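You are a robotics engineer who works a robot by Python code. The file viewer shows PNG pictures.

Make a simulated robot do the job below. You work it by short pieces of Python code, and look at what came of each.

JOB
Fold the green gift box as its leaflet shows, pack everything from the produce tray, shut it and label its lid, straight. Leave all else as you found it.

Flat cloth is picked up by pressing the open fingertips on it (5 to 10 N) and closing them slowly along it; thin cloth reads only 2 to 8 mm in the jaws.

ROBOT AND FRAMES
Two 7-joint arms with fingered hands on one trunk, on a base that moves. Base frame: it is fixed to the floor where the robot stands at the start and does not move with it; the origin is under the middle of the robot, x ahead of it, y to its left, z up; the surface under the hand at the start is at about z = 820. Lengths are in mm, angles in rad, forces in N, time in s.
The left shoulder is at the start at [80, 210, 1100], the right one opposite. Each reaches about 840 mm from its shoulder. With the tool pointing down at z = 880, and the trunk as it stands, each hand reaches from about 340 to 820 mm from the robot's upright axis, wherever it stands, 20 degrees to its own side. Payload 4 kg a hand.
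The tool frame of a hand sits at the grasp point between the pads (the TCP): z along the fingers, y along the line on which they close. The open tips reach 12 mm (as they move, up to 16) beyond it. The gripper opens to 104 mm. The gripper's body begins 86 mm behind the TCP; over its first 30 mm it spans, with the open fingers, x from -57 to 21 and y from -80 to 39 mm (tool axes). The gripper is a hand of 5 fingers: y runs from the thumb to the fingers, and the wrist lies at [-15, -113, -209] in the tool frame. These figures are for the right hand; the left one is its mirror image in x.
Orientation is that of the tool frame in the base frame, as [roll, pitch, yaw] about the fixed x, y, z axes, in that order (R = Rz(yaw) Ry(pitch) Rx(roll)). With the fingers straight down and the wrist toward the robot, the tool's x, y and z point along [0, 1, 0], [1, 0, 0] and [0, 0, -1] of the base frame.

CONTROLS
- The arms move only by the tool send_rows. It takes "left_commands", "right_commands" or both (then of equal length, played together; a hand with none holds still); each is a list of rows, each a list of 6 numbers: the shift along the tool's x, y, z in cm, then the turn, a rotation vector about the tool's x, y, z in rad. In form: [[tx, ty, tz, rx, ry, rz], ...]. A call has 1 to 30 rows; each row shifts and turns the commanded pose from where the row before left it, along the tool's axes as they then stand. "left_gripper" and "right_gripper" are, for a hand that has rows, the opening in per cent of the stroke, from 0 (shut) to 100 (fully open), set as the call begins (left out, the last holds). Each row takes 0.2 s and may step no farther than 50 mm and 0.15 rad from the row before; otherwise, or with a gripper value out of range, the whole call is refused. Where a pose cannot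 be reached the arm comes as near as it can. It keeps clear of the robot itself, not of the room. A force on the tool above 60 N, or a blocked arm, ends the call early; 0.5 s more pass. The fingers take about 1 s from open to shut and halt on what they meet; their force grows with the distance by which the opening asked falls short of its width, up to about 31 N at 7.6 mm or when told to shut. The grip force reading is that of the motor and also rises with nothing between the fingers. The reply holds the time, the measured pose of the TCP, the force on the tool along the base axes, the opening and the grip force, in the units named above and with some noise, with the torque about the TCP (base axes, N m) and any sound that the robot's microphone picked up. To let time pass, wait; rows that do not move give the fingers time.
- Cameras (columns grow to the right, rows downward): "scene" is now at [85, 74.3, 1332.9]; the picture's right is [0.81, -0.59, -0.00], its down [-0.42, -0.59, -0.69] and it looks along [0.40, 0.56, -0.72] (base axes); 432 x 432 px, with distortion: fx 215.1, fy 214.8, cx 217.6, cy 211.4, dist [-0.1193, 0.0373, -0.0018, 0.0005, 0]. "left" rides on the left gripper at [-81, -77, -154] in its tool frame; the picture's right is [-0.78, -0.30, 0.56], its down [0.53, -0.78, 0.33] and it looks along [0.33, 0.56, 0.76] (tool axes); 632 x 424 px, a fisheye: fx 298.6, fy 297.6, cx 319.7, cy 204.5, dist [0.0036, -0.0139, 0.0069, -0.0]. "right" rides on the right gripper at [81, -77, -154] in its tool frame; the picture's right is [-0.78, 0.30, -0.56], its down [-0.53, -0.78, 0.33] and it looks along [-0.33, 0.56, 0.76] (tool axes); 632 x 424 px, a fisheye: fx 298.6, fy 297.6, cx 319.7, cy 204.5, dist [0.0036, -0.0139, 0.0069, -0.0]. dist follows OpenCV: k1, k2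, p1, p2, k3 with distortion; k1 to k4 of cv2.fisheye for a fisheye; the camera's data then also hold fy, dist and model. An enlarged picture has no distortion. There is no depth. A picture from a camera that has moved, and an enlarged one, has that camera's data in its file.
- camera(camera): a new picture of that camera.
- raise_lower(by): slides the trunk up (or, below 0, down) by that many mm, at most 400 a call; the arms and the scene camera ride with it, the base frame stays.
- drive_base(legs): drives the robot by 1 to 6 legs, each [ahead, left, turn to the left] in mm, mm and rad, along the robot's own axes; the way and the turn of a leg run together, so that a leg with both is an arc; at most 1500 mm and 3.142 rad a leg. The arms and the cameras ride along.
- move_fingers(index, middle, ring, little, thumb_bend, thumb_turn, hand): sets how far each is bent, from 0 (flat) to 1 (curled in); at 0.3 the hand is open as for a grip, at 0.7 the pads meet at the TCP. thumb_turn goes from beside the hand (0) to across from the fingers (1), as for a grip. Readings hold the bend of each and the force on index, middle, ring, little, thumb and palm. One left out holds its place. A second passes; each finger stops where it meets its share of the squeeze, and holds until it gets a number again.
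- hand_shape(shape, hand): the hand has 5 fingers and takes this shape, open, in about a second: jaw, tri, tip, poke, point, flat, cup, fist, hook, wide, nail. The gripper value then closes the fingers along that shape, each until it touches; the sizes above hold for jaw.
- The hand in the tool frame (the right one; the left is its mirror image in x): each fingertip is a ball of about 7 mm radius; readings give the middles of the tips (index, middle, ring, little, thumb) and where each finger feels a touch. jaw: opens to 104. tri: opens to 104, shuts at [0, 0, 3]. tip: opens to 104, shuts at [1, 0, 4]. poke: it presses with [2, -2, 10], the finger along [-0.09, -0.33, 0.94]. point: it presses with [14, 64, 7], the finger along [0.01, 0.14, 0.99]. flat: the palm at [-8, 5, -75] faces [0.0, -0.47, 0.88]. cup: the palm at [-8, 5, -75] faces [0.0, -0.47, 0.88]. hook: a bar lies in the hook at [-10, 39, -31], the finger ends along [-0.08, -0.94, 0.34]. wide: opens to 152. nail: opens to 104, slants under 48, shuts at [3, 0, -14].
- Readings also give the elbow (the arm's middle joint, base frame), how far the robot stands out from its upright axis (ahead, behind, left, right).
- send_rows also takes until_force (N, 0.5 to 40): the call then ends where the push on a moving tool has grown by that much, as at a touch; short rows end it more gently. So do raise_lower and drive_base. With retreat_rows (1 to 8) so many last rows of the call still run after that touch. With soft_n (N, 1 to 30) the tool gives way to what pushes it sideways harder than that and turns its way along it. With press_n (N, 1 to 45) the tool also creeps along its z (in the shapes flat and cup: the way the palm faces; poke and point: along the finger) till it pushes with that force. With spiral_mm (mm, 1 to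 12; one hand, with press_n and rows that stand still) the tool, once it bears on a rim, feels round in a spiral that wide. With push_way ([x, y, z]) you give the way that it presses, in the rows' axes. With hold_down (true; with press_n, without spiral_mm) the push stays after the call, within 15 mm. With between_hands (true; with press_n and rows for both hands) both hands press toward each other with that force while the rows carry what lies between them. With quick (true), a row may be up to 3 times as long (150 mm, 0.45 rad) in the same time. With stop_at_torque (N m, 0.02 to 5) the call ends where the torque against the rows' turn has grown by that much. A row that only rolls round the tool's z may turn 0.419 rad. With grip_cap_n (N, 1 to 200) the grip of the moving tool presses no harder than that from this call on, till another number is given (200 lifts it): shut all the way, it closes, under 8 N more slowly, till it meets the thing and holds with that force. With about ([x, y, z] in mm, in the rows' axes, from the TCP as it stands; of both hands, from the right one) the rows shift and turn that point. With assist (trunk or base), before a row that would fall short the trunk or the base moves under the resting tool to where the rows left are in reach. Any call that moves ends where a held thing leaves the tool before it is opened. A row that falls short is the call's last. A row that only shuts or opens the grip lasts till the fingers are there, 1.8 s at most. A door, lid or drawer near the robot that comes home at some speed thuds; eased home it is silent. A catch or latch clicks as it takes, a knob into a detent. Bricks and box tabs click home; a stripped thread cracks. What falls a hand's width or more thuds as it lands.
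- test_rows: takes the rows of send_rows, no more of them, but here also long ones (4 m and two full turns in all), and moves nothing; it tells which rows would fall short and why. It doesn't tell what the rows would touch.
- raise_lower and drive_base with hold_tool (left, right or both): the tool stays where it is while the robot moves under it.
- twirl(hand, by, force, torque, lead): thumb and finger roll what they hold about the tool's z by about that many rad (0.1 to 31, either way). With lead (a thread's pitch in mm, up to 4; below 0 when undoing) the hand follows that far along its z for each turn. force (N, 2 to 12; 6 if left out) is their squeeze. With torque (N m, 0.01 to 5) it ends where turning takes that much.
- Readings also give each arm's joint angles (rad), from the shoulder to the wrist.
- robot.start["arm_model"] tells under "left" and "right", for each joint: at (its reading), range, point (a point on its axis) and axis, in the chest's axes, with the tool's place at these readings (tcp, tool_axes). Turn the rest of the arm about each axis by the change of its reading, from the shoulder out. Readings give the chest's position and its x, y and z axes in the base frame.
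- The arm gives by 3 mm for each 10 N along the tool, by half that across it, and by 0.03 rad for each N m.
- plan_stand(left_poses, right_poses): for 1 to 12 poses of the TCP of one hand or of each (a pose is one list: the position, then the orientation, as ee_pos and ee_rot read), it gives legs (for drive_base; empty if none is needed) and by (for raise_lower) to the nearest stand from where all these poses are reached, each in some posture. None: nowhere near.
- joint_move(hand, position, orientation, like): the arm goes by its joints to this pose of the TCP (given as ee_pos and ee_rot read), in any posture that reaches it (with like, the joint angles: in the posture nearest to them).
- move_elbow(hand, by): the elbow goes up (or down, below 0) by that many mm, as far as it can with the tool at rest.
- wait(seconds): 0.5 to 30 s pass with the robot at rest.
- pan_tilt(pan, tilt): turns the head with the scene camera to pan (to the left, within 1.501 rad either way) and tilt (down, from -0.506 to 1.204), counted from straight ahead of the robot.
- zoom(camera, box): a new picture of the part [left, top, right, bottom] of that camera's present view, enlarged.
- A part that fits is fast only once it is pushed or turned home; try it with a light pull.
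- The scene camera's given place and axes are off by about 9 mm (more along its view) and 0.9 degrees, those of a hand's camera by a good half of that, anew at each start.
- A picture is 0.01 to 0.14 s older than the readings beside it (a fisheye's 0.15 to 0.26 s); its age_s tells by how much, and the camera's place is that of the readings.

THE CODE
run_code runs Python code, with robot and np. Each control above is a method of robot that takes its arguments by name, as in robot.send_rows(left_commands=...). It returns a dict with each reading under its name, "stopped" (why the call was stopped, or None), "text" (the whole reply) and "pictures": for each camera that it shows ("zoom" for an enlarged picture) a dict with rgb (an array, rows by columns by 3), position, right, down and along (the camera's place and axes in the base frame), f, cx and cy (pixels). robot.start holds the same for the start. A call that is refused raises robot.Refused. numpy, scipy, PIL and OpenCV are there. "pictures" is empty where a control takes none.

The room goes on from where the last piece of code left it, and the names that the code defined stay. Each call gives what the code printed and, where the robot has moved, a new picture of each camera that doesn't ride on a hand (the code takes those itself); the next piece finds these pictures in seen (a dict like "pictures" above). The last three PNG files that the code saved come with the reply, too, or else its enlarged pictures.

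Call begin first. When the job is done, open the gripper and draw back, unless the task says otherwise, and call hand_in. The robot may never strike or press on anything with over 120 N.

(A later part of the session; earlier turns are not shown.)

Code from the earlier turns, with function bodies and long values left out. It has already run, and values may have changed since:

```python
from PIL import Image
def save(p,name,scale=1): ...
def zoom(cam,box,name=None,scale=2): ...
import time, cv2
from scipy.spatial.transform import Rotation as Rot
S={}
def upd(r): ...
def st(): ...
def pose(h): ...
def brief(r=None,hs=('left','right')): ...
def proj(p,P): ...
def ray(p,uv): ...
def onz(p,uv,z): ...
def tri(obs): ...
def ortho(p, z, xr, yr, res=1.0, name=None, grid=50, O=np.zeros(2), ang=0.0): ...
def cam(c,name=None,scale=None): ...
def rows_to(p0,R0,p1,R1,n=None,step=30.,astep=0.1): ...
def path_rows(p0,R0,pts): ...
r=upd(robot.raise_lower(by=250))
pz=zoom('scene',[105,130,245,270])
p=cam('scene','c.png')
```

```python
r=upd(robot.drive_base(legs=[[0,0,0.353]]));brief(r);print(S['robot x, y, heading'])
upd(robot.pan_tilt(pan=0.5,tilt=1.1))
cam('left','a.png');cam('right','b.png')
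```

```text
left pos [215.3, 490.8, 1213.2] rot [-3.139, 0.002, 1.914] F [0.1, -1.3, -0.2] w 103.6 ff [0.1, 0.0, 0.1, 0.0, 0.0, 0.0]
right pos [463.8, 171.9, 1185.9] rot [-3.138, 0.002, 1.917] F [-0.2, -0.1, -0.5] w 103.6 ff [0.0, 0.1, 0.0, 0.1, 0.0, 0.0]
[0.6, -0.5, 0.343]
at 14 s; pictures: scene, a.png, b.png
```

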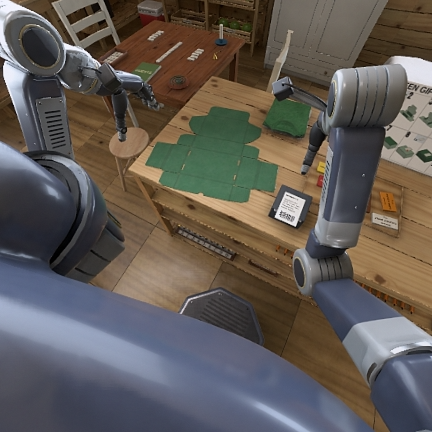

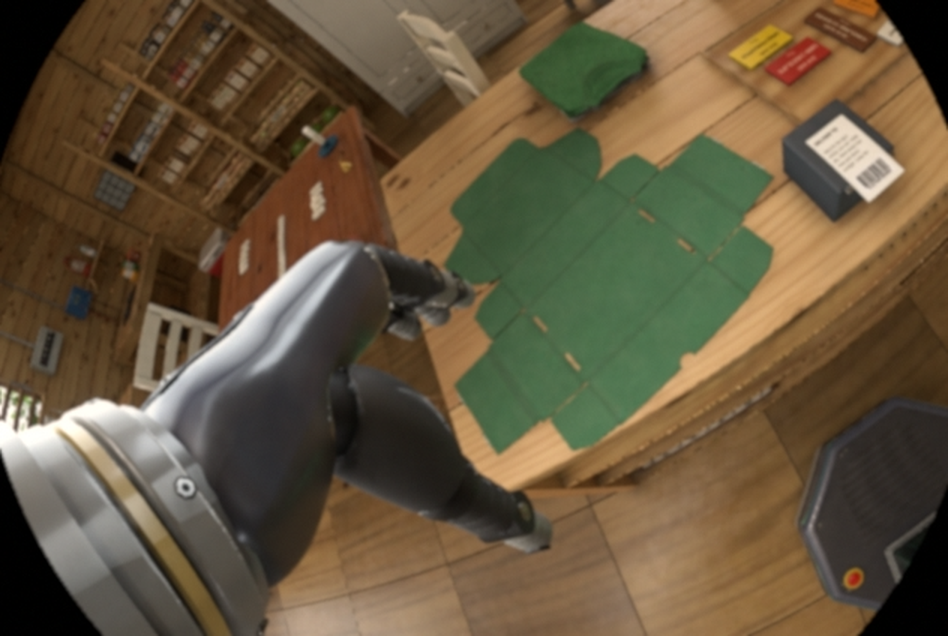

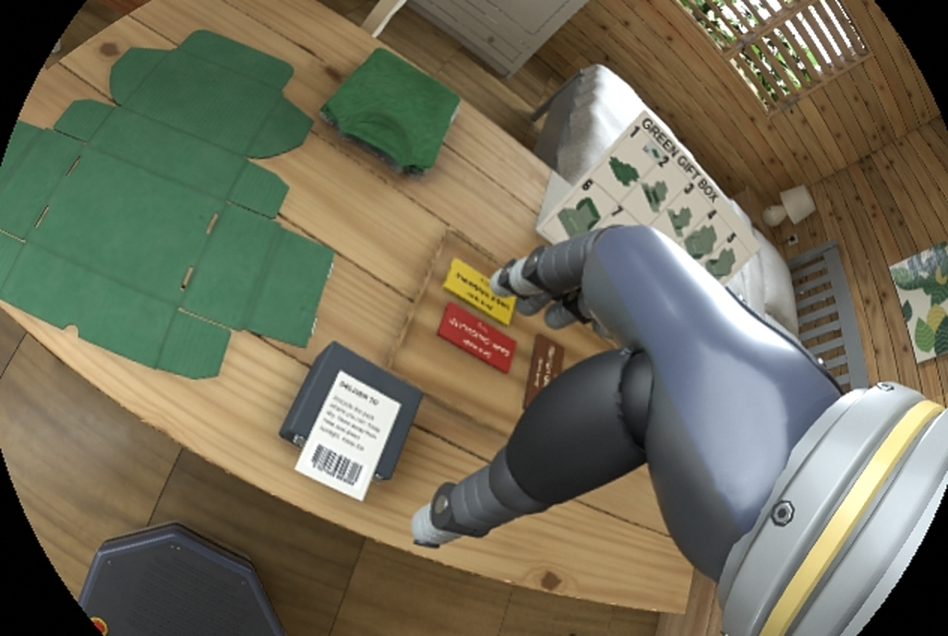

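```python
r=upd(robot.drive_base(legs=[[40,330,0.0]]));brief(r);print(S['robot x, y, heading'],S['stands out'])
upd(robot.pan_tilt(pan=0.0,tilt=1.0))
p=cam('scene','b.png')
TA=0.347
ortho(p,820,(200,1200),(-400,800),1.25,'a.png',100,ang=TA)
```

```text
left pos [143.0, 810.7, 1213.9] rot [-3.139, 0.004, 1.914] F [-0.7, -0.2, 0.4] w 103.6 ff [0.0, 0.0, 0.0, 0.0, 0.0, 0.0]
right pos [389.2, 494.3, 1187.5] rot [-3.14, 0.004, 1.917] F [1.7, 0.9, 0.7] w 103.6 ff [0.0, 0.0, 0.0, 0.0, 0.0, 0.0]
[-74.5, 320.6, 0.34] [570.0, 270.0, 511.0, 296.0]
at 18 s; pictures: scene, b.png, a.png
```

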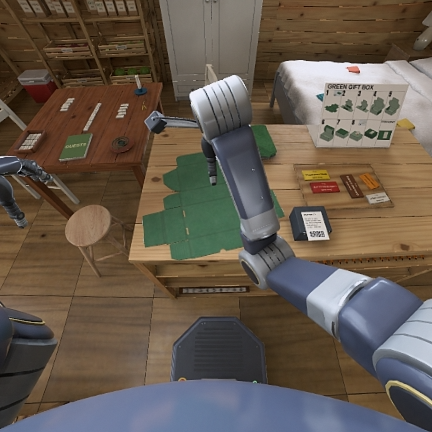

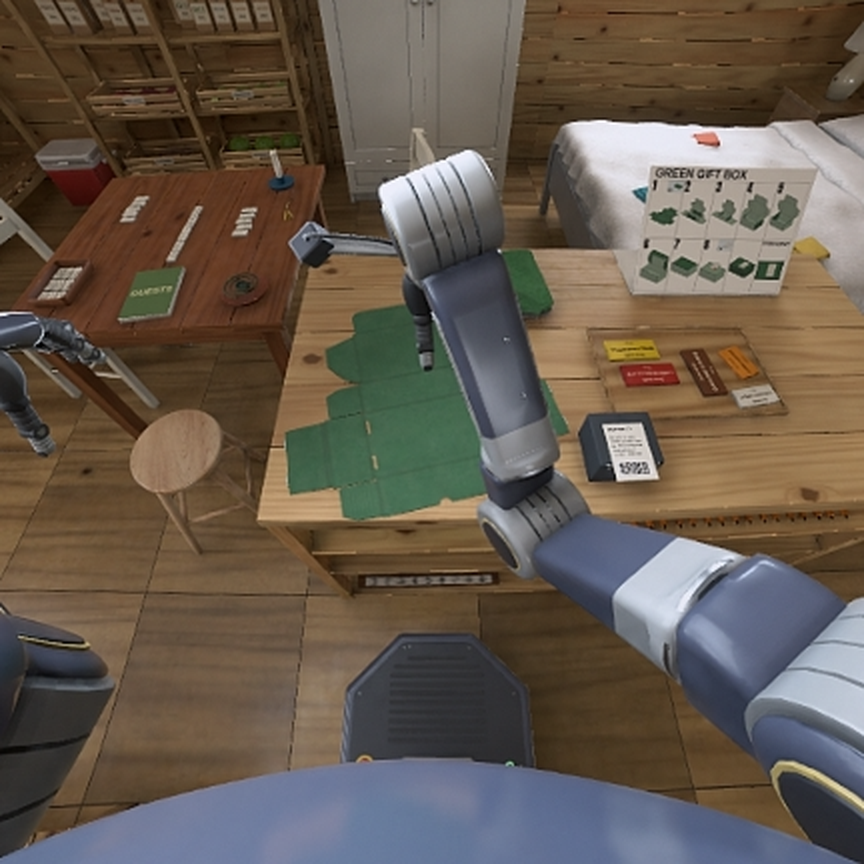

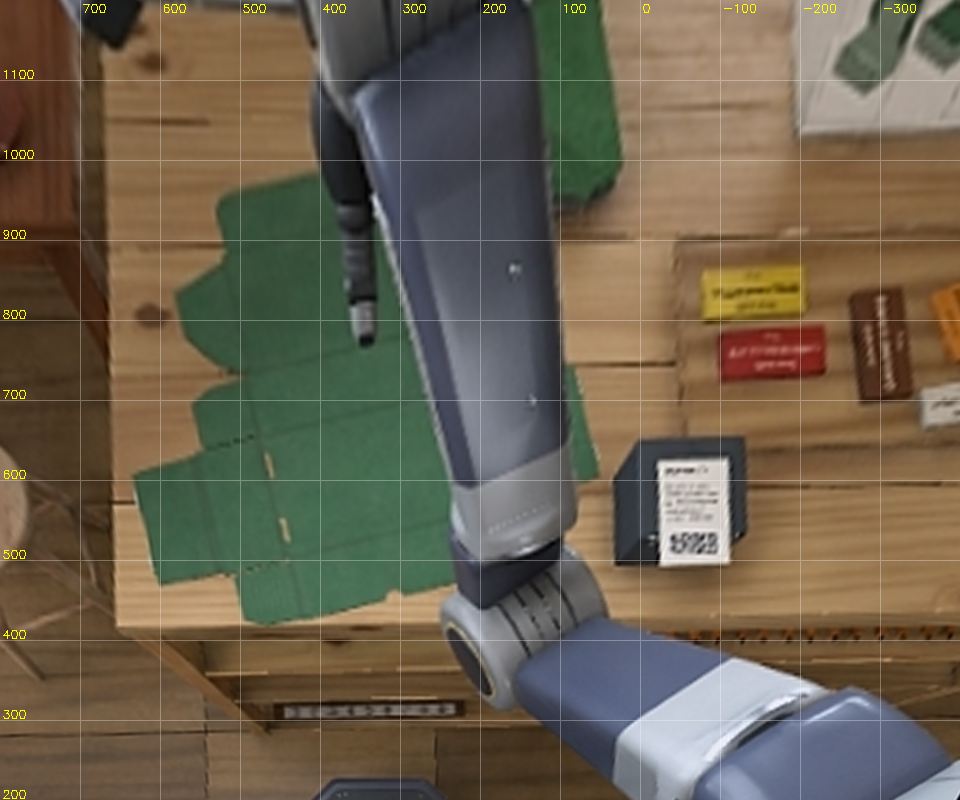

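```python
TA=0.36
RT=Rot.from_euler('z',TA).as_matrix()   # T->base
def toT(p):
    q=dict(p)
    for k in('position','right','down','along'): q[k]=RT.T@np.asarray(p[k],float)
    return q
def pose(h):
    return RT.T@np.array(S[h+'_ee_pos'],float), RT.T@Rot.from_euler('xyz',S[h+'_ee_rot']).as_matrix()
def force(h): return RT.T@np.array(S[h+'_wrist_force'],float)
def tips(h):
    p,R=pose(h);return p+np.array(S[h+'_fingertips'])@R.T
def cam(c,name=None,scale=None):
    p=toT(robot.camera(camera=c)['pictures'][c]);p['cam']=c
    if c!='scene': p['pose']=pose(c)
    if name: save(p,name,scale or (2 if c=='scene' else 1.5))
    return p
def zoom(c,box,name=None,scale=2):
    p=toT(robot.zoom(camera=c,box=[int(round(b)) for b in box])['pictures']['zoom']);p['cam']=c
    if name: save(p,name,scale)
    return p
def brief(r=None,hs=('left','right')):
    if r is not None and r.get('stopped'): print('STOPPED:',r['stopped'])
    for h in hs:
        p,R=pose(h)
        print(h,'pos',p.round(1),'z',R[:,2].round(2),'y',R[:,1].round(2),'F',force(h).round(1),'w',S[h+'_gripper_width'],'ff',S[h+'_finger forces'])
    if r is not None:
        for l in r['text'].split('\n'):
            k=l.split(':')[0]
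            if not(k.startswith(('left_','right_','time','trunk travel','robot x','stands out','chest ','head pan')) ) and l.strip(): print('  >>',l)
RD=np.array([[0,1,0],[1,0,0],[0,0,-1.]])
def Rx(a): return Rot.from_euler('x',a,degrees=True).as_matrix()
def Ry(a): return Rot.from_euler('y',a,degrees=True).as_matrix()
def Rz(a): return Rot.from_euler('z',a,degrees=True).as_matrix()
def ori(yaw=0,pitch=0,roll=0):
    # yaw: tool y heading (deg, left +); pitch>0: fingers tip forward (away from wrist); roll about heading
    return Rz(yaw)@Rx(roll)@Ry(-pitch)@RD
def send(L=None,R=None,quiet=False,**kw):
    n=max(len(L) if L else 0,len(R) if R else 0)
    Z=[[0.]*6]
    if L: L=L+Z*(n-len(L))
    if R: R=R+Z*(n-len(R))
    for i in range(0,n,30):
        a=dict(kw)
        if L:a['left_commands']=L[i:i+30]
        if R:a['right_commands']=R[i:i+30]
        r=upd(robot.send_rows(**a))
        if r.get('stopped'): break
    if not quiet: brief(r,[h for h,x in(('left',L),('right',R)) if x])
    return r
def mv(h,p=None,R=None,step=30.,astep=0.1,n=None,g=None,**kw):
    p0,R0=pose(h)
    rows=rows_to(p0,R0,p0 if p is None else p,R0 if R is None else R,n,step,astep)
    if g is not None: kw[h+'_gripper']=g
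    return send(**{('L' if h=='left' else 'R'):rows},**kw)
def mv2(pl,Rl,pr,Rr,step=30.,astep=0.1,**kw):
    a=pose('left');b=pose('right')
    n=max(len(rows_to(*a,pl,Rl,None,step,astep)),len(rows_to(*b,pr,Rr,None,step,astep)))
    return send(rows_to(*a,pl,Rl,n),rows_to(*b,pr,Rr,n),**kw)
def base():
    x,y,h=S['robot x, y, heading'];return (RT.T@np.array([x,y,0]))[:2],h-TA
print(base());brief()
r=mv2([470,600,1010],ori(-20,10),[470,70,1010],ori(20,10))
print(S['left_joint angles'],S['right_joint angles'],S['chest position'])
cam('left','a.png');cam('right','b.png')
```

```text
(array([ 43.308, 326.258]), -0.019999999999999962)
left pos [ 419.4  707.9 1214.1] z [-0. -0. -1.] y [ 1.   -0.02 -0.  ] F [-0.2 -0.5  0.6] w 103.6 ff [0.0, 0.0, 0.1, 0.0, 0.0, 0.0]
right pos [ 538.3  325.  1187.4] z [-0. -0. -1.] y [ 1.   -0.01 -0.  ] F [-0.8  0.3 -0.3] w 103.6 ff [0.0, 0.0, 0.0, 0.0, 0.0, 0.0]
left pos [ 469.1  599.7 1008.6] z [ 0.16 -0.06 -0.99] y [ 0.93 -0.34  0.17] F [-0.9 -0.7  0.2] w 103.6 ff [0.0, 0.0, 0.1, 0.1, 0.0, 0.0]
right pos [ 468.6   68.8 1009.2] z [ 0.16  0.06 -0.98] y [0.93 0.33 0.17] F [-0.4 -0.1 -0.5] w 103.6 ff [0.0, 0.0, 0.0, 0.1, 0.0, 0.0]
  >> left joints allow a turn about the tool's z of: [3.491, -1.571]
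  >> right joints allow a turn about the tool's z of: [1.92, -3.491]
[1.583, 0.01, -1.009, 2.016, 0.625, -1.463, -0.791] [0.098, -0.016, 0.361, 2.037, 0.574, -1.412, -0.726] [-70.3, 320.2, 1347.2]
at 21 s; pictures: scene, a.png, b.png
```

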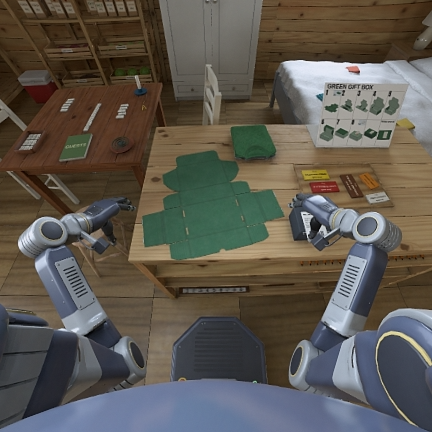

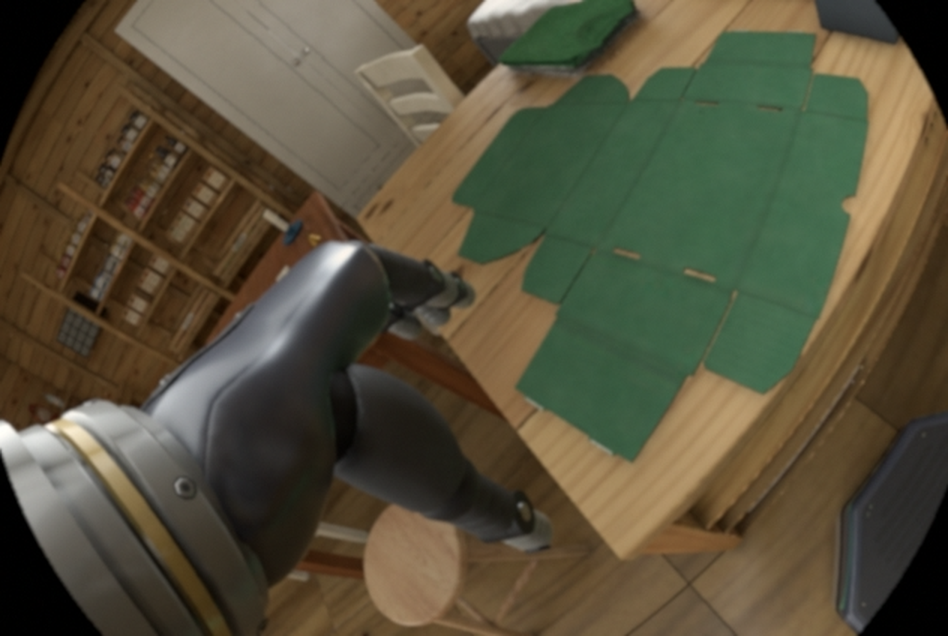

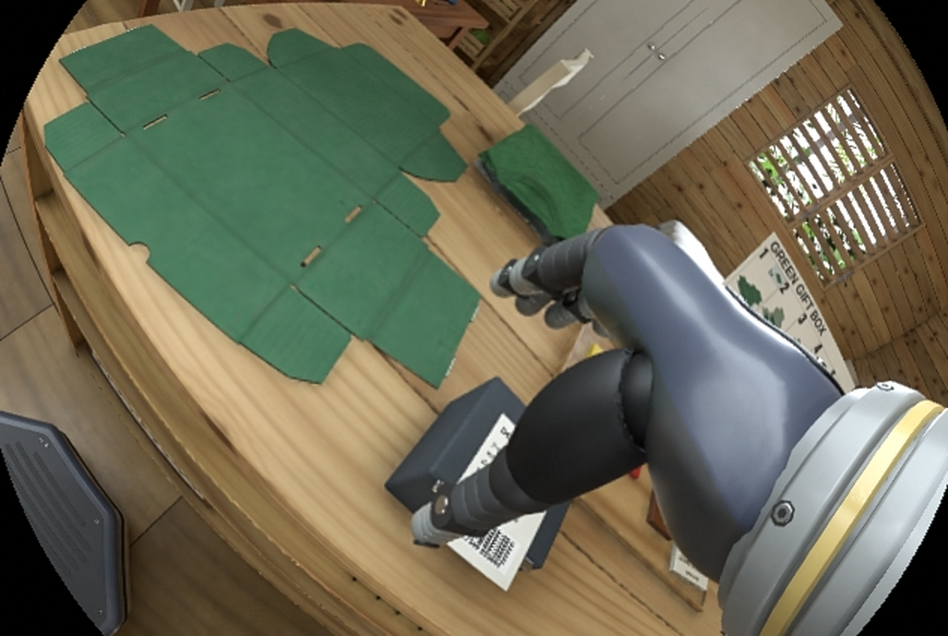

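```python
zoom('right',[150,140,330,320],'a.png')
zoom('right',[100,130,240,270],'b.png')
pz=zoom('scene',[135,130,295,290])
ortho(pz,822,(380,1050),(20,690),0.7,'c.png',50)
```

```text
at 21 s; pictures: a.png, b.png, c.png
```

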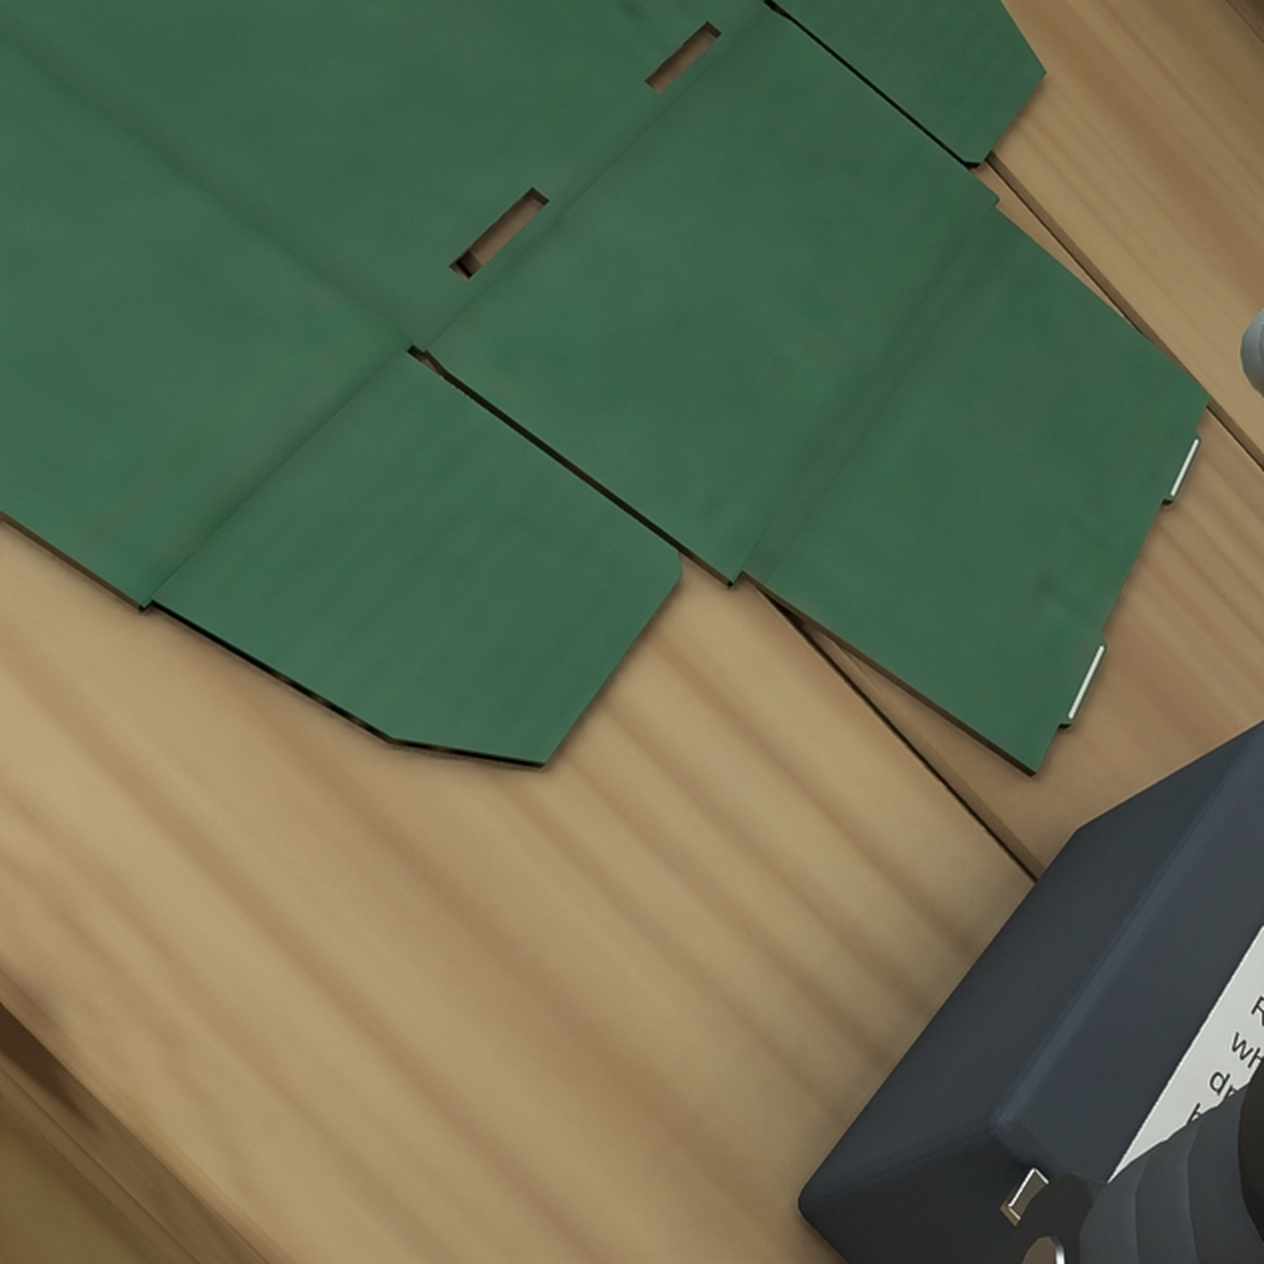

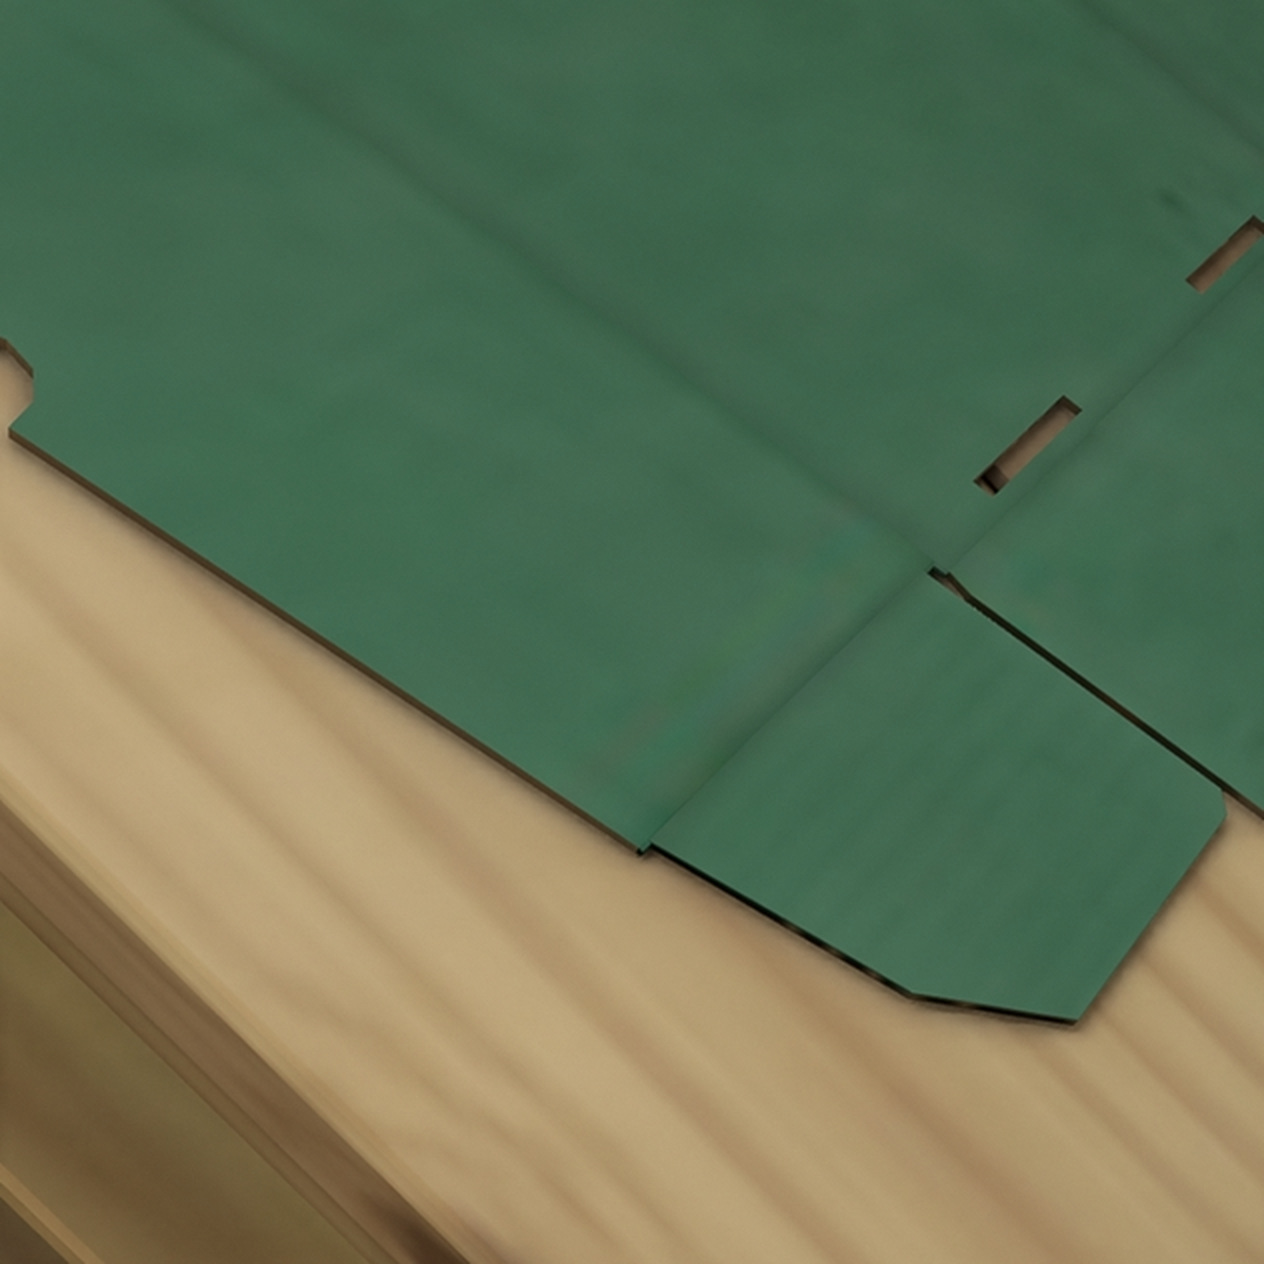

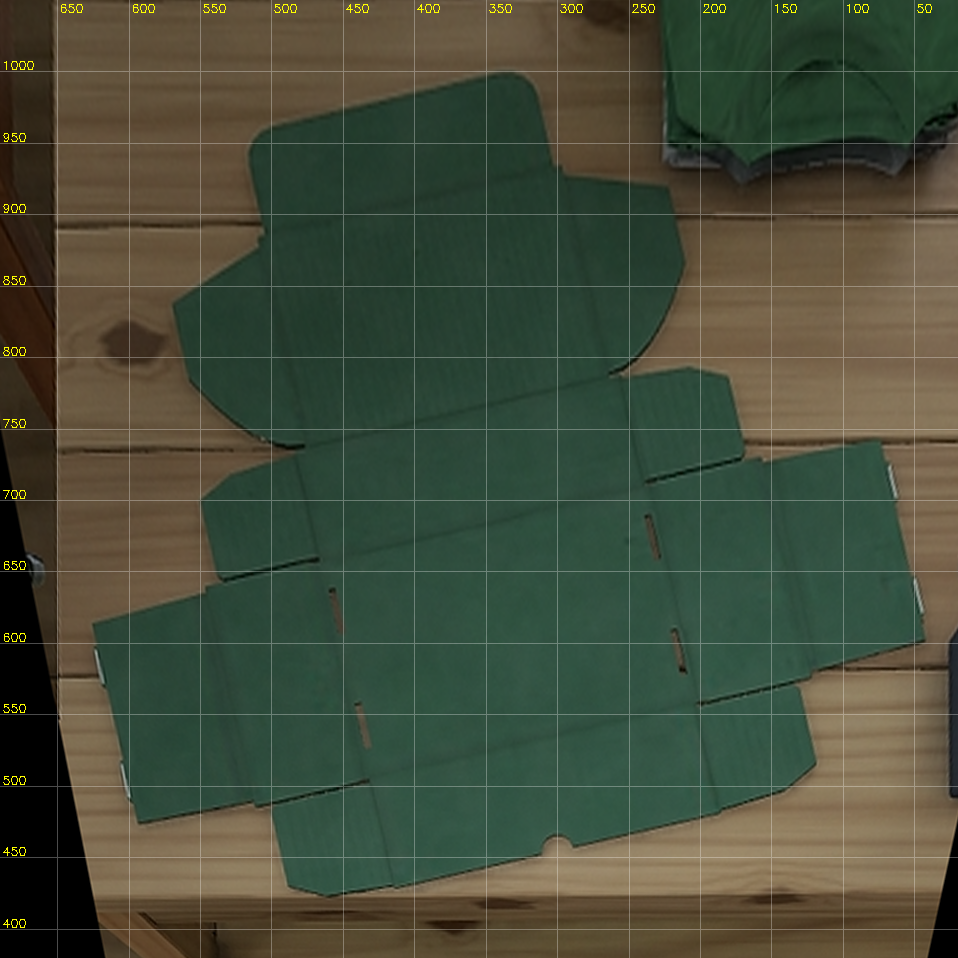

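```python
for shp in ['poke','point','flat','hook','tip','nail']:
    r=upd(robot.hand_shape(shape=shp,hand='right'))
    print(shp,S['right_bend'],S['right_fingertips'],S['right_gripper_width'])
r=mv('right',g=30,n=3)
print(S['right_bend'],S['right_fingertips'],S['right_gripper_width'])
p=cam('right','a.png')
u=proj(p,pose('right')[0]);print(u)
zoom('right',[u[0]-60,u[1]-60,u[0]+60,u[1]+60],'b.png',1.5)
p=cam('scene');u=proj(p,pose('right')[0])
zoom('scene',[u[0]-25,u[1]-36,u[0]+47,u[1]+36],'c.png',2)
```

```text
poke [0.7, 0.9, 0.93, 0.93, 1.0, 0.95] [[1.5, 4.4, 4.6], [-9.1, -2.9, -42.2], [-25.5, -7.4, -51.6], [-38.1, -8.6, -56.4], [10.2, 0.5, -37.5]] 0.0
point [0.28, 0.99, 0.98, 0.95, 1.0, 0.57] [[14.2, 63.7, -0.6], [-10.3, -7.2, -56.5], [-25.2, -9.7, -59.2], [-37.3, -11.9, -59.8], [19.1, 33.3, -27.9]] 0.0
flat [0.01, 0.05, 0.08, 0.13, 0.73, 0.12] [[12.1, 93.9, -21.1], [-11.2, 99.0, -11.6], [-32.5, 87.8, -14.8], [-55.3, 67.4, -28.8], [42.0, 55.9, -48.2]] 0.0
hook [0.56, 0.48, 0.55, 0.63, 0.34, 0.18] [[7.4, 35.3, -14.5], [-11.4, 41.0, -7.7], [-29.8, 34.7, -14.7], [-48.4, 24.8, -29.4], [47.9, 50.0, -40.4]] 40.2
tip [0.31, 0.9, 0.93, 0.93, 0.33, 0.94] [[1.0, 56.9, 3.5], [-9.1, -2.6, -42.9], [-24.3, -6.0, -52.8], [-38.1, -8.1, -57.6], [4.4, -56.0, 3.8]] 98.9
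nail [0.31, 0.93, 0.95, 0.96, 0.36, 0.98] [[1.0, 56.9, 3.5], [-9.5, -4.3, -47.6], [-25.1, -5.9, -54.9], [-35.8, -7.8, -60.3], [-0.3, -59.7, 1.2]] 94.4
right pos [ 468.7   68.9 1009.2] z [ 0.16  0.06 -0.98] y [0.93 0.33 0.17] F [0.6 0.2 1.1] w 30.8 ff [0.0, 0.1, 0.1, 0.0, 0.0, 0.0]
  >> right joints allow a turn about the tool's z of: [1.92, -3.491]
[0.7, 0.93, 0.95, 0.96, 0.5, 1.0] [[1.3, 23.3, -13.9], [-9.5, -4.3, -47.6], [-25.1, -5.9, -54.9], [-35.9, -8.2, -62.1], [2.3, -23.1, -14.4]] 30.8
[319.425 257.911]
at 31 s; pictures: scene, a.png, b.png, c.png
```

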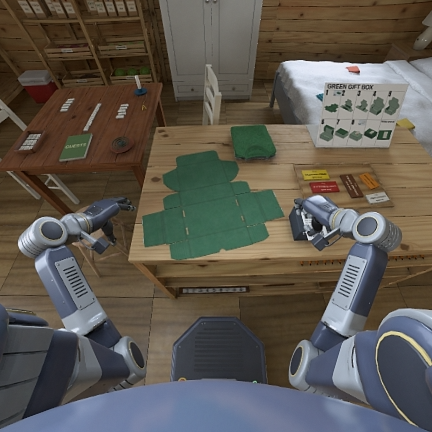

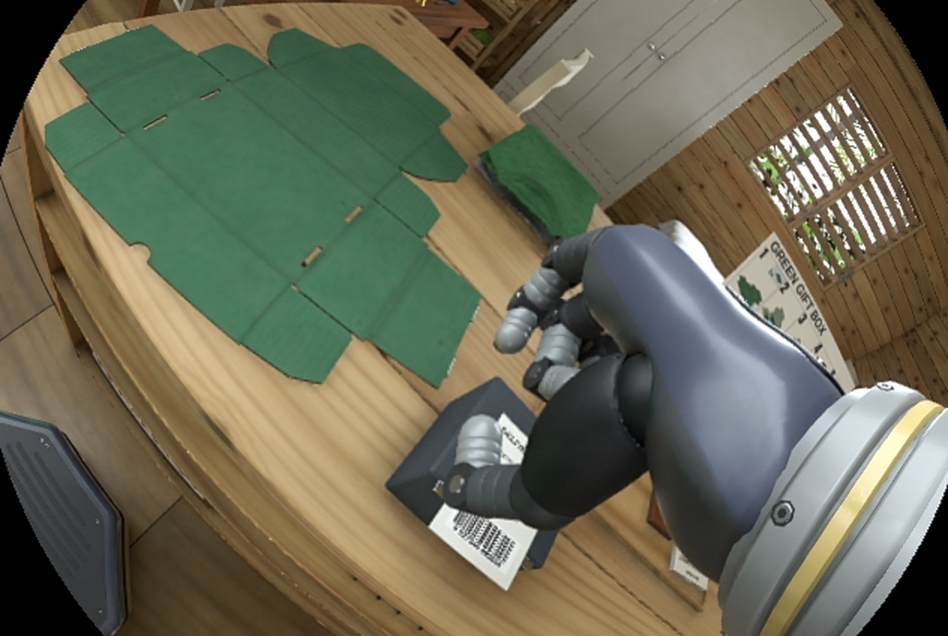

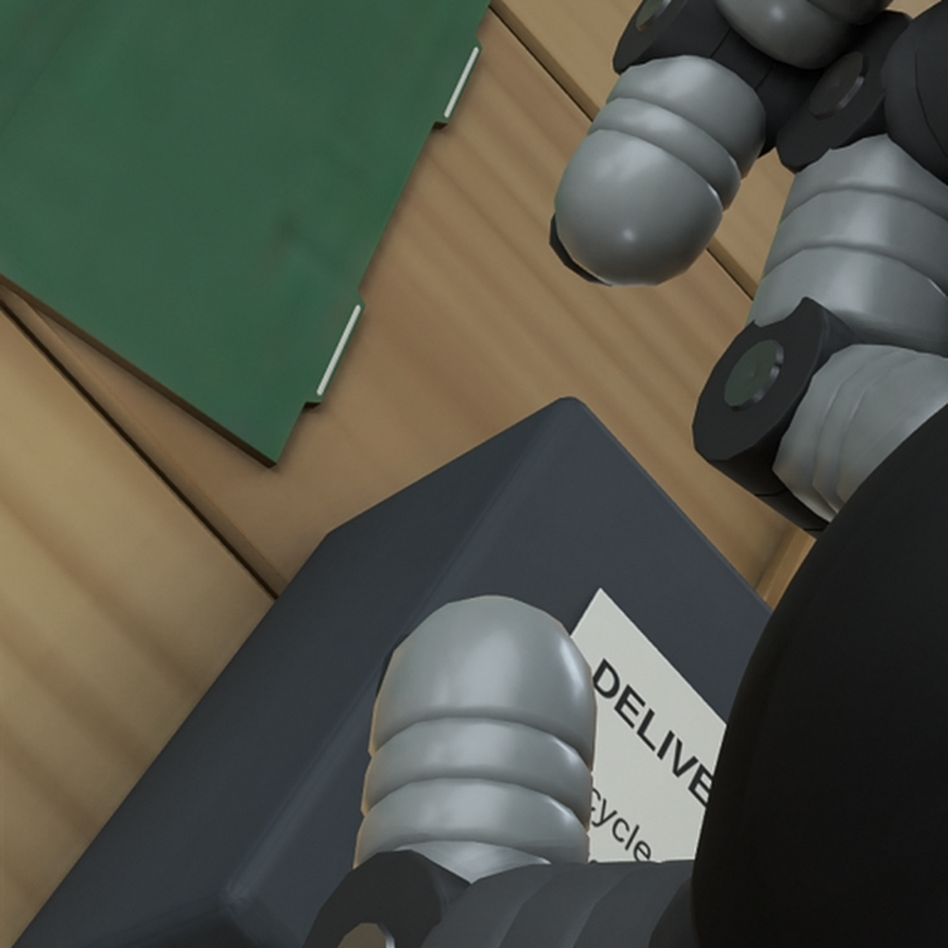

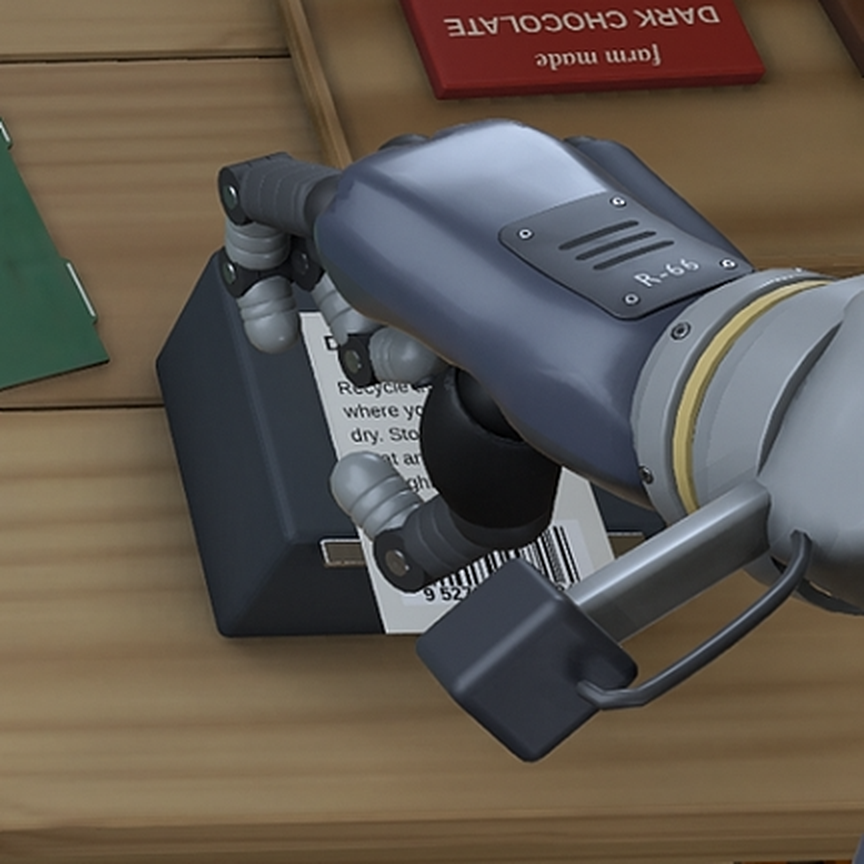

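```python
FT={}
upd(robot.hand_shape(shape='jaw',hand='right'))
mv('right',g=100,n=3,quiet=True)
for b in [0,0.15,0.3,0.45,0.6,0.75,0.9,1.0]:
    r=upd(robot.move_fingers(index=b,middle=b,ring=b,little=b,thumb_bend=0.0,thumb_turn=0.0,hand='right'))
    FT[b]=(S['right_bend'],S['right_fingertips']);print(b,S['right_bend'],S['right_fingertips'])
r=upd(robot.move_fingers(index=0,middle=0,ring=0,little=0,hand='right'))
TT={}
for tt in [0,0.5,1]:
  for tb in [0,0.33,0.66,1]:
    r=upd(robot.move_fingers(thumb_bend=tb,thumb_turn=tt,hand='right'))
    TT[(tt,tb)]=S['right_fingertips'][4];print(tt,tb,S['right_bend'][4:],S['right_fingertips'][4])
r=upd(robot.move_fingers(index=0,middle=1,ring=1,little=1,thumb_bend=1,thumb_turn=0.57,hand='right'))
print(S['right_bend'],S['right_fingertips'])
p=cam('right','a.png')
p=cam('scene');u=proj(p,pose('right')[0])
zoom('scene',[u[0]-35,u[1]-46,u[0]+57,u[1]+46],'c.png',2)
```

```text
0 [0.04, 0.05, 0.01, 0.11, 0.06, 0.59] [[11.0, 90.1, -16.2], [-11.2, 100.0, -13.8], [-31.9, 96.6, -23.0], [-51.3, 68.2, -26.8], [57.0, -75.8, -21.1]]
0.15 [0.14, 0.15, 0.15, 0.15, 0.03, 0.14] [[8.9, 79.8, -7.5], [-11.1, 83.8, -2.9], [-29.6, 80.3, -9.1], [-48.2, 66.8, -26.0], [101.7, -55.3, -72.4]]
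0.3 [0.3, 0.3, 0.3, 0.3, 0.06, 0.0] [[5.6, 59.5, 1.7], [-10.8, 59.4, 4.8], [-28.4, 60.2, -0.3], [-43.4, 56.4, -18.9], [108.0, -44.5, -89.6]]
0.45 [0.44, 0.45, 0.45, 0.44, 0.06, 0.0] [[5.9, 40.2, 5.4], [-10.8, 39.4, 4.0], [-28.5, 39.6, -0.2], [-42.8, 42.1, -13.1], [108.0, -44.5, -89.6]]
0.6 [0.6, 0.6, 0.6, 0.53, 0.05, 0.0] [[6.2, 20.2, 4.3], [-11.7, 20.7, 4.2], [-28.2, 21.0, 0.1], [-44.3, 29.9, -10.9], [108.0, -44.5, -89.6]]
0.75 [0.75, 0.75, 0.75, 0.74, 0.05, 0.0] [[5.1, -2.9, -3.8], [-9.7, -3.0, -5.0], [-26.0, -2.8, -8.8], [-40.8, 1.8, -17.0], [108.0, -44.5, -89.6]]
0.9 [0.83, 0.88, 0.87, 0.85, 0.05, 0.0] [[3.8, -16.3, -21.9], [-9.1, -14.6, -33.1], [-24.0, -18.3, -35.6], [-34.6, -14.7, -36.3], [107.4, -45.1, -88.8]]
1.0 [0.93, 1.0, 0.99, 0.94, 0.05, 0.0] [[3.3, -15.3, -43.9], [-9.2, -8.1, -57.1], [-24.3, -11.3, -61.4], [-31.3, -15.8, -55.0], [107.4, -45.1, -88.8]]
0 0 [0.04, 0.0] [107.4, -45.1, -88.8]
0 0.33 [0.33, 0.01] [108.2, -25.0, -78.9]
0 0.66 [0.38, 0.15] [92.8, 10.8, -62.5]
0 1 [1.0, 0.18] [41.1, 43.1, -53.0]
0.5 0 [0.01, 0.37] [79.0, -69.7, -37.3]
0.5 0.33 [0.32, 0.5] [70.3, -51.8, -19.5]
0.5 0.66 [0.02, 0.47] [65.4, -26.1, -11.9]
0.5 1 [0.98, 0.32] [41.0, 30.0, -28.0]
1 0 [0.08, 0.51] [67.6, -72.8, -28.4]
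1 0.33 [0.32, 0.98] [4.8, -56.8, 1.6]
1 0.66 [0.32, 1.0] [-2.0, -23.1, 5.9]
1 1 [0.8, 0.82] [6.5, 20.3, -7.0]
[0.0, 0.39, 0.44, 0.48, 1.0, 0.29] [[11.9, 96.5, -24.0], [-11.5, 45.0, 10.1], [-31.9, 38.6, 4.8], [-50.2, 35.4, -13.2], [33.8, 37.4, -40.1]]
at 60 s; pictures: scene, a.png, c.png
```

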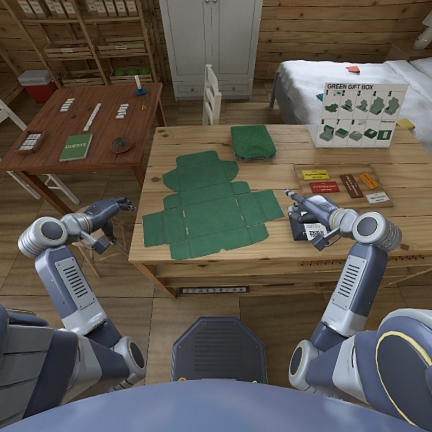

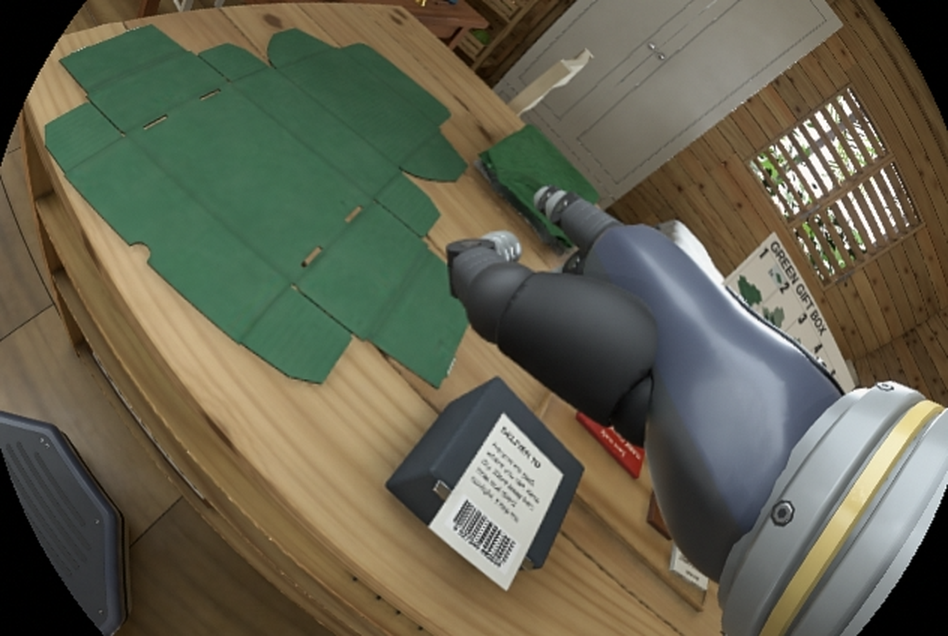

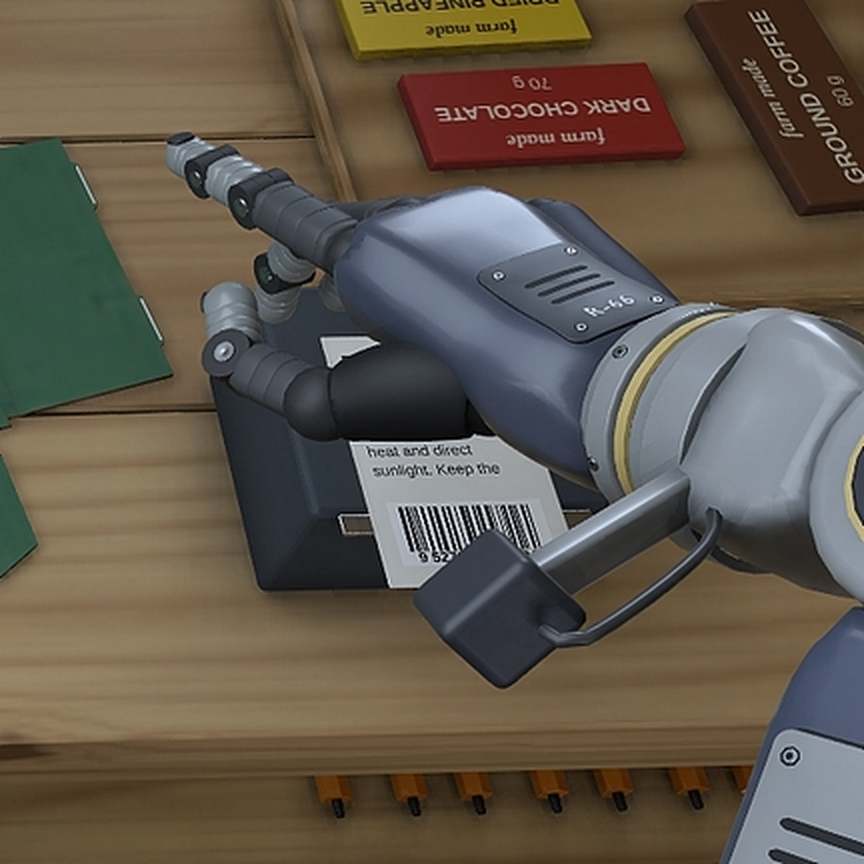

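```python
AM=robot.start['arm_model']
def chest():
    return RT.T@np.array(S['chest position']), RT.T@np.array(S['chest axes']).T
def fk(h,q,ch=None):
    m=AM[h];Rc=np.eye(3);tc=np.zeros(3);pts=[];axs=[]
    for i in range(7):
        a=np.array(m['axis'][i]);a=a/np.linalg.norm(a);p=np.array(m['point'][i])
        pts.append(Rc@p+tc);axs.append(Rc@a)
        Ri=Rot.from_rotvec(a*(q[i]-m['at'][i])).as_matrix()
        tc=Rc@(p-Ri@p)+tc;Rc=Rc@Ri
    c,C=ch or chest()
    return c+C@(Rc@np.array(m['tcp'])+tc), C@Rc@np.array(m['tool_axes']).T, c+np.array(pts)@C.T, np.array(axs)@C.T
def ik(h,p,R,q0=None,ch=None,it=100):
    q=np.array(S[h+'_joint angles'] if q0 is None else q0,float);rg=np.array(AM[h]['range'])
    for i in range(it):
        P,Q,pts,ax=fk(h,q,ch)
        e=np.r_[(np.asarray(p)-P)/200,Rot.from_matrix(R@Q.T).as_rotvec()]
        if np.linalg.norm(e)<1e-3:break
        J=np.r_[np.cross(ax,P-pts).T/200,ax.T]
        w=np.ones(7)
        for k in range(2):
            Jw=J*w;dq=w*(Jw.T@np.linalg.solve(Jw@Jw.T+0.003*np.eye(6),e))
            w=np.where(((q<=rg[:,0]+0.021)&(dq<0))|((q>=rg[:,1]-0.021)&(dq>0)),0,w)
        dq*=min(1,0.3/(np.abs(dq).max()+1e-9))
        q=np.clip(q+dq,rg[:,0]+0.02,rg[:,1]-0.02)
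    return q,np.linalg.norm(e[:3])*200,np.degrees(np.linalg.norm(e[3:])),pts
for h in('left','right'):
    P,Q,pts,ax=fk(h,S[h+'_joint angles']);print(P-pose(h)[0],np.degrees(Rot.from_matrix(Q@pose(h)[1].T).as_rotvec()));print(pts)
upd(robot.hand_shape(shape='point',hand='right'));upd(robot.hand_shape(shape='point',hand='left'));st()
print(S['left_fingertips'],S['right_fingertips'])
r=upd(robot.raise_lower(by=-70,hold_tool='both'));brief(r)
```

```text
[-1.807 -3.115  1.18 ] [ 0.048 -0.04  -0.124]
[[ 128.081  531.517 1417.663]
 [ 128.185  531.626 1347.663]
 [ 128.241  532.623 1257.629]
 [ 111.452  524.466 1047.548]
 [ 177.644  565.045 1107.42 ]
 [ 333.829  661.389 1196.532]
 [ 381.828  643.86  1148.656]]
[-1.96  -2.817  0.399] [ 0.048 -0.165 -0.198]
[[ 121.115  111.579 1417.005]
 [ 121.205  111.645 1347.005]
 [ 119.846  111.886 1257.016]
 [  98.901  121.726 1047.387]
 [ 168.156   86.376 1107.092]
 [ 331.751    2.558 1195.69 ]
 [ 380.132   19.697 1148.056]]
[[-13.1, 58.9, 2.8], [9.3, -7.4, -58.6], [24.2, -10.5, -62.2], [36.9, -10.0, -65.5], [-18.8, 30.8, -26.9]] [[13.6, 63.2, 0.4], [-9.6, -7.3, -57.1], [-25.2, -10.3, -62.6], [-37.9, -10.1, -66.4], [17.9, 31.1, -27.0]]
left pos [ 469.4  598.4 1010.4] z [ 0.16 -0.06 -0.99] y [ 0.93 -0.34  0.17] F [ 0.4  0.1 -0.3] w 0.0 ff [0.0, 0.0, 0.0, 0.1, 0.0, 0.1]
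right pos [ 468.5   68.1 1010.6] z [ 0.16  0.06 -0.98] y [0.93 0.33 0.17] F [-0.6 -0.3 -0.2] w 0.0 ff [0.1, 0.0, 0.0, 0.0, 0.0, 0.0]
at 65 s; pictures: scene
```

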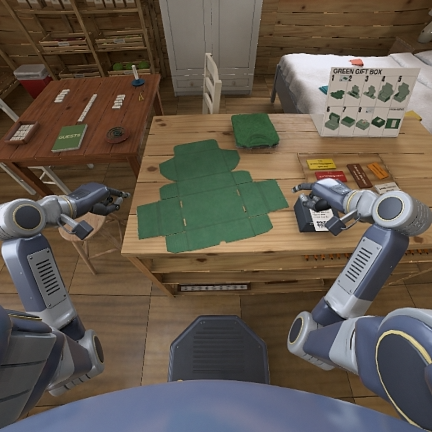

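```python
CAL=[]
def tipl(h,i=0): return np.array(S[h+'_fingertips'][i],float)
def tip(h,i=0): return tips(h)[i]
def tmv(h,t,R=None,i=0,loc=None,**kw):
    R=pose(h)[1] if R is None else R
    return mv(h,np.asarray(t,float)-R@(tipl(h,i) if loc is None else np.asarray(loc)),R,**kw)
def rel(h,d,**kw): return mv(h,pose(h)[0]+np.asarray(d,float),**kw)
def zoomat(c,P,half,name=None,scale=None):
    p=cam(c);u=proj(p,P);H,W=p['rgb'].shape[:2]
    x0=min(max(u[0]-half,0),W-2*half);y0=min(max(u[1]-half,0),H-2*half)
    return zoom(c,[x0,y0,x0+2*half,y0+2*half],name,scale or (2 if c=='scene' else 1.4))
def calshot(cs):
    st()
    for c in cs:
        if c=='scene':
            CAL.append(zoomat(c,[620,340,822],85));CAL.append(zoomat(c,[800,380,822],60))
        else:
            for P in([560,250,822],[560,480,822],[800,380,822]):
                p=cam(c);u=proj(p,P)
                if 40<u[0]<590 and 30<u[1]<400: CAL.append(zoomat(c,P,100))
calshot(['scene','left','right'])
tmv('right',[600,200,900],ori(20,0));calshot(['right'])
tmv('left',[600,470,900],ori(-20,0));calshot(['left'])
for h,P in(('right',[600,230,840]),('left',[600,440,840])):
    tmv(h,P,quiet=True)
    r=rel(h,[0,0,-20],n=10,until_force=3)
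    st();print(h,tip(h),force(h),S[h+'_finger forces'])
calshot(['left','right'])
pzt=zoomat('scene',[600,335,830],45,'a.png');TIPOBS=[(pzt,tip('left'),tip('right'))]
print(proj(pzt,tip('left'))*2,proj(pzt,tip('right'))*2)
```

```text
right pos [545.2 165.7 898.3] z [ 0.  0. -1.] y [0.94 0.34 0.  ] F [0.3 0.7 0.6] w 0.0 ff [0.0, 0.0, 0.0, 0.1, 0.0, 0.1]
  >> right joints allow a turn about the tool's z of: [3.491, -3.142]
left pos [543.9 503.6 901.2] z [-0.  0. -1.] y [ 0.94 -0.34 -0.  ] F [-0.9 -0.3 -1.2] w 0.2 ff [0.0, 0.0, 0.0, 0.0, 0.1, 0.0]
  >> left joints allow a turn about the tool's z of: [3.142, -1.745]
STOPPED: stopped in row 10 (right hand): the force on the tool changed by as much as was asked; the commanded pose now lies on the row's line, as far along as the tool got
right pos [544.7 196.5 828.7] z [ 0.01  0.   -1.  ] y [0.94 0.35 0.01] F [-1.4 -0.1  1.9] w 95.8 ff [1.6, 0.1, 0.0, 0.0, 0.1, 0.0]
  >> right joints allow a turn about the tool's z of: [3.142, -2.793]
  >> stopped in row 10 (right hand): the force on the tool changed by as much as was asked; the commanded pose now lies on the row's line, as far along as the tool got
right [597.428 232.109 830.2  ] [-1.288 -0.584  3.2  ] [2.1, 0.1, 0.0, 0.1, 0.1, 0.0]
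STOPPED: stopped in row 9 (left hand): the force on the tool changed by as much as was asked; the commanded pose now lies on the row's line, as far along as the tool got
left pos [546.5 474.2 827.8] z [ 0.01 -0.01 -1.  ] y [ 0.94 -0.34  0.01] F [-0.6 -0.3  1.3] w 95.9 ff [0.8, 0.0, 0.0, 0.0, 0.0, 0.0]
  >> left joints allow a turn about the tool's z of: [2.967, -3.142]
  >> stopped in row 9 (left hand): the force on the tool changed by as much as was asked; the commanded pose now lies on the row's line, as far along as the tool got
left [600.753 440.493 828.596] [-0.106 -0.281  1.3  ] [1.2, 0.0, 0.1, 0.0, 0.1, 0.0]
[169.601 435.851] [703.687 430.864]
at 79 s; pictures: scene, a.png
```

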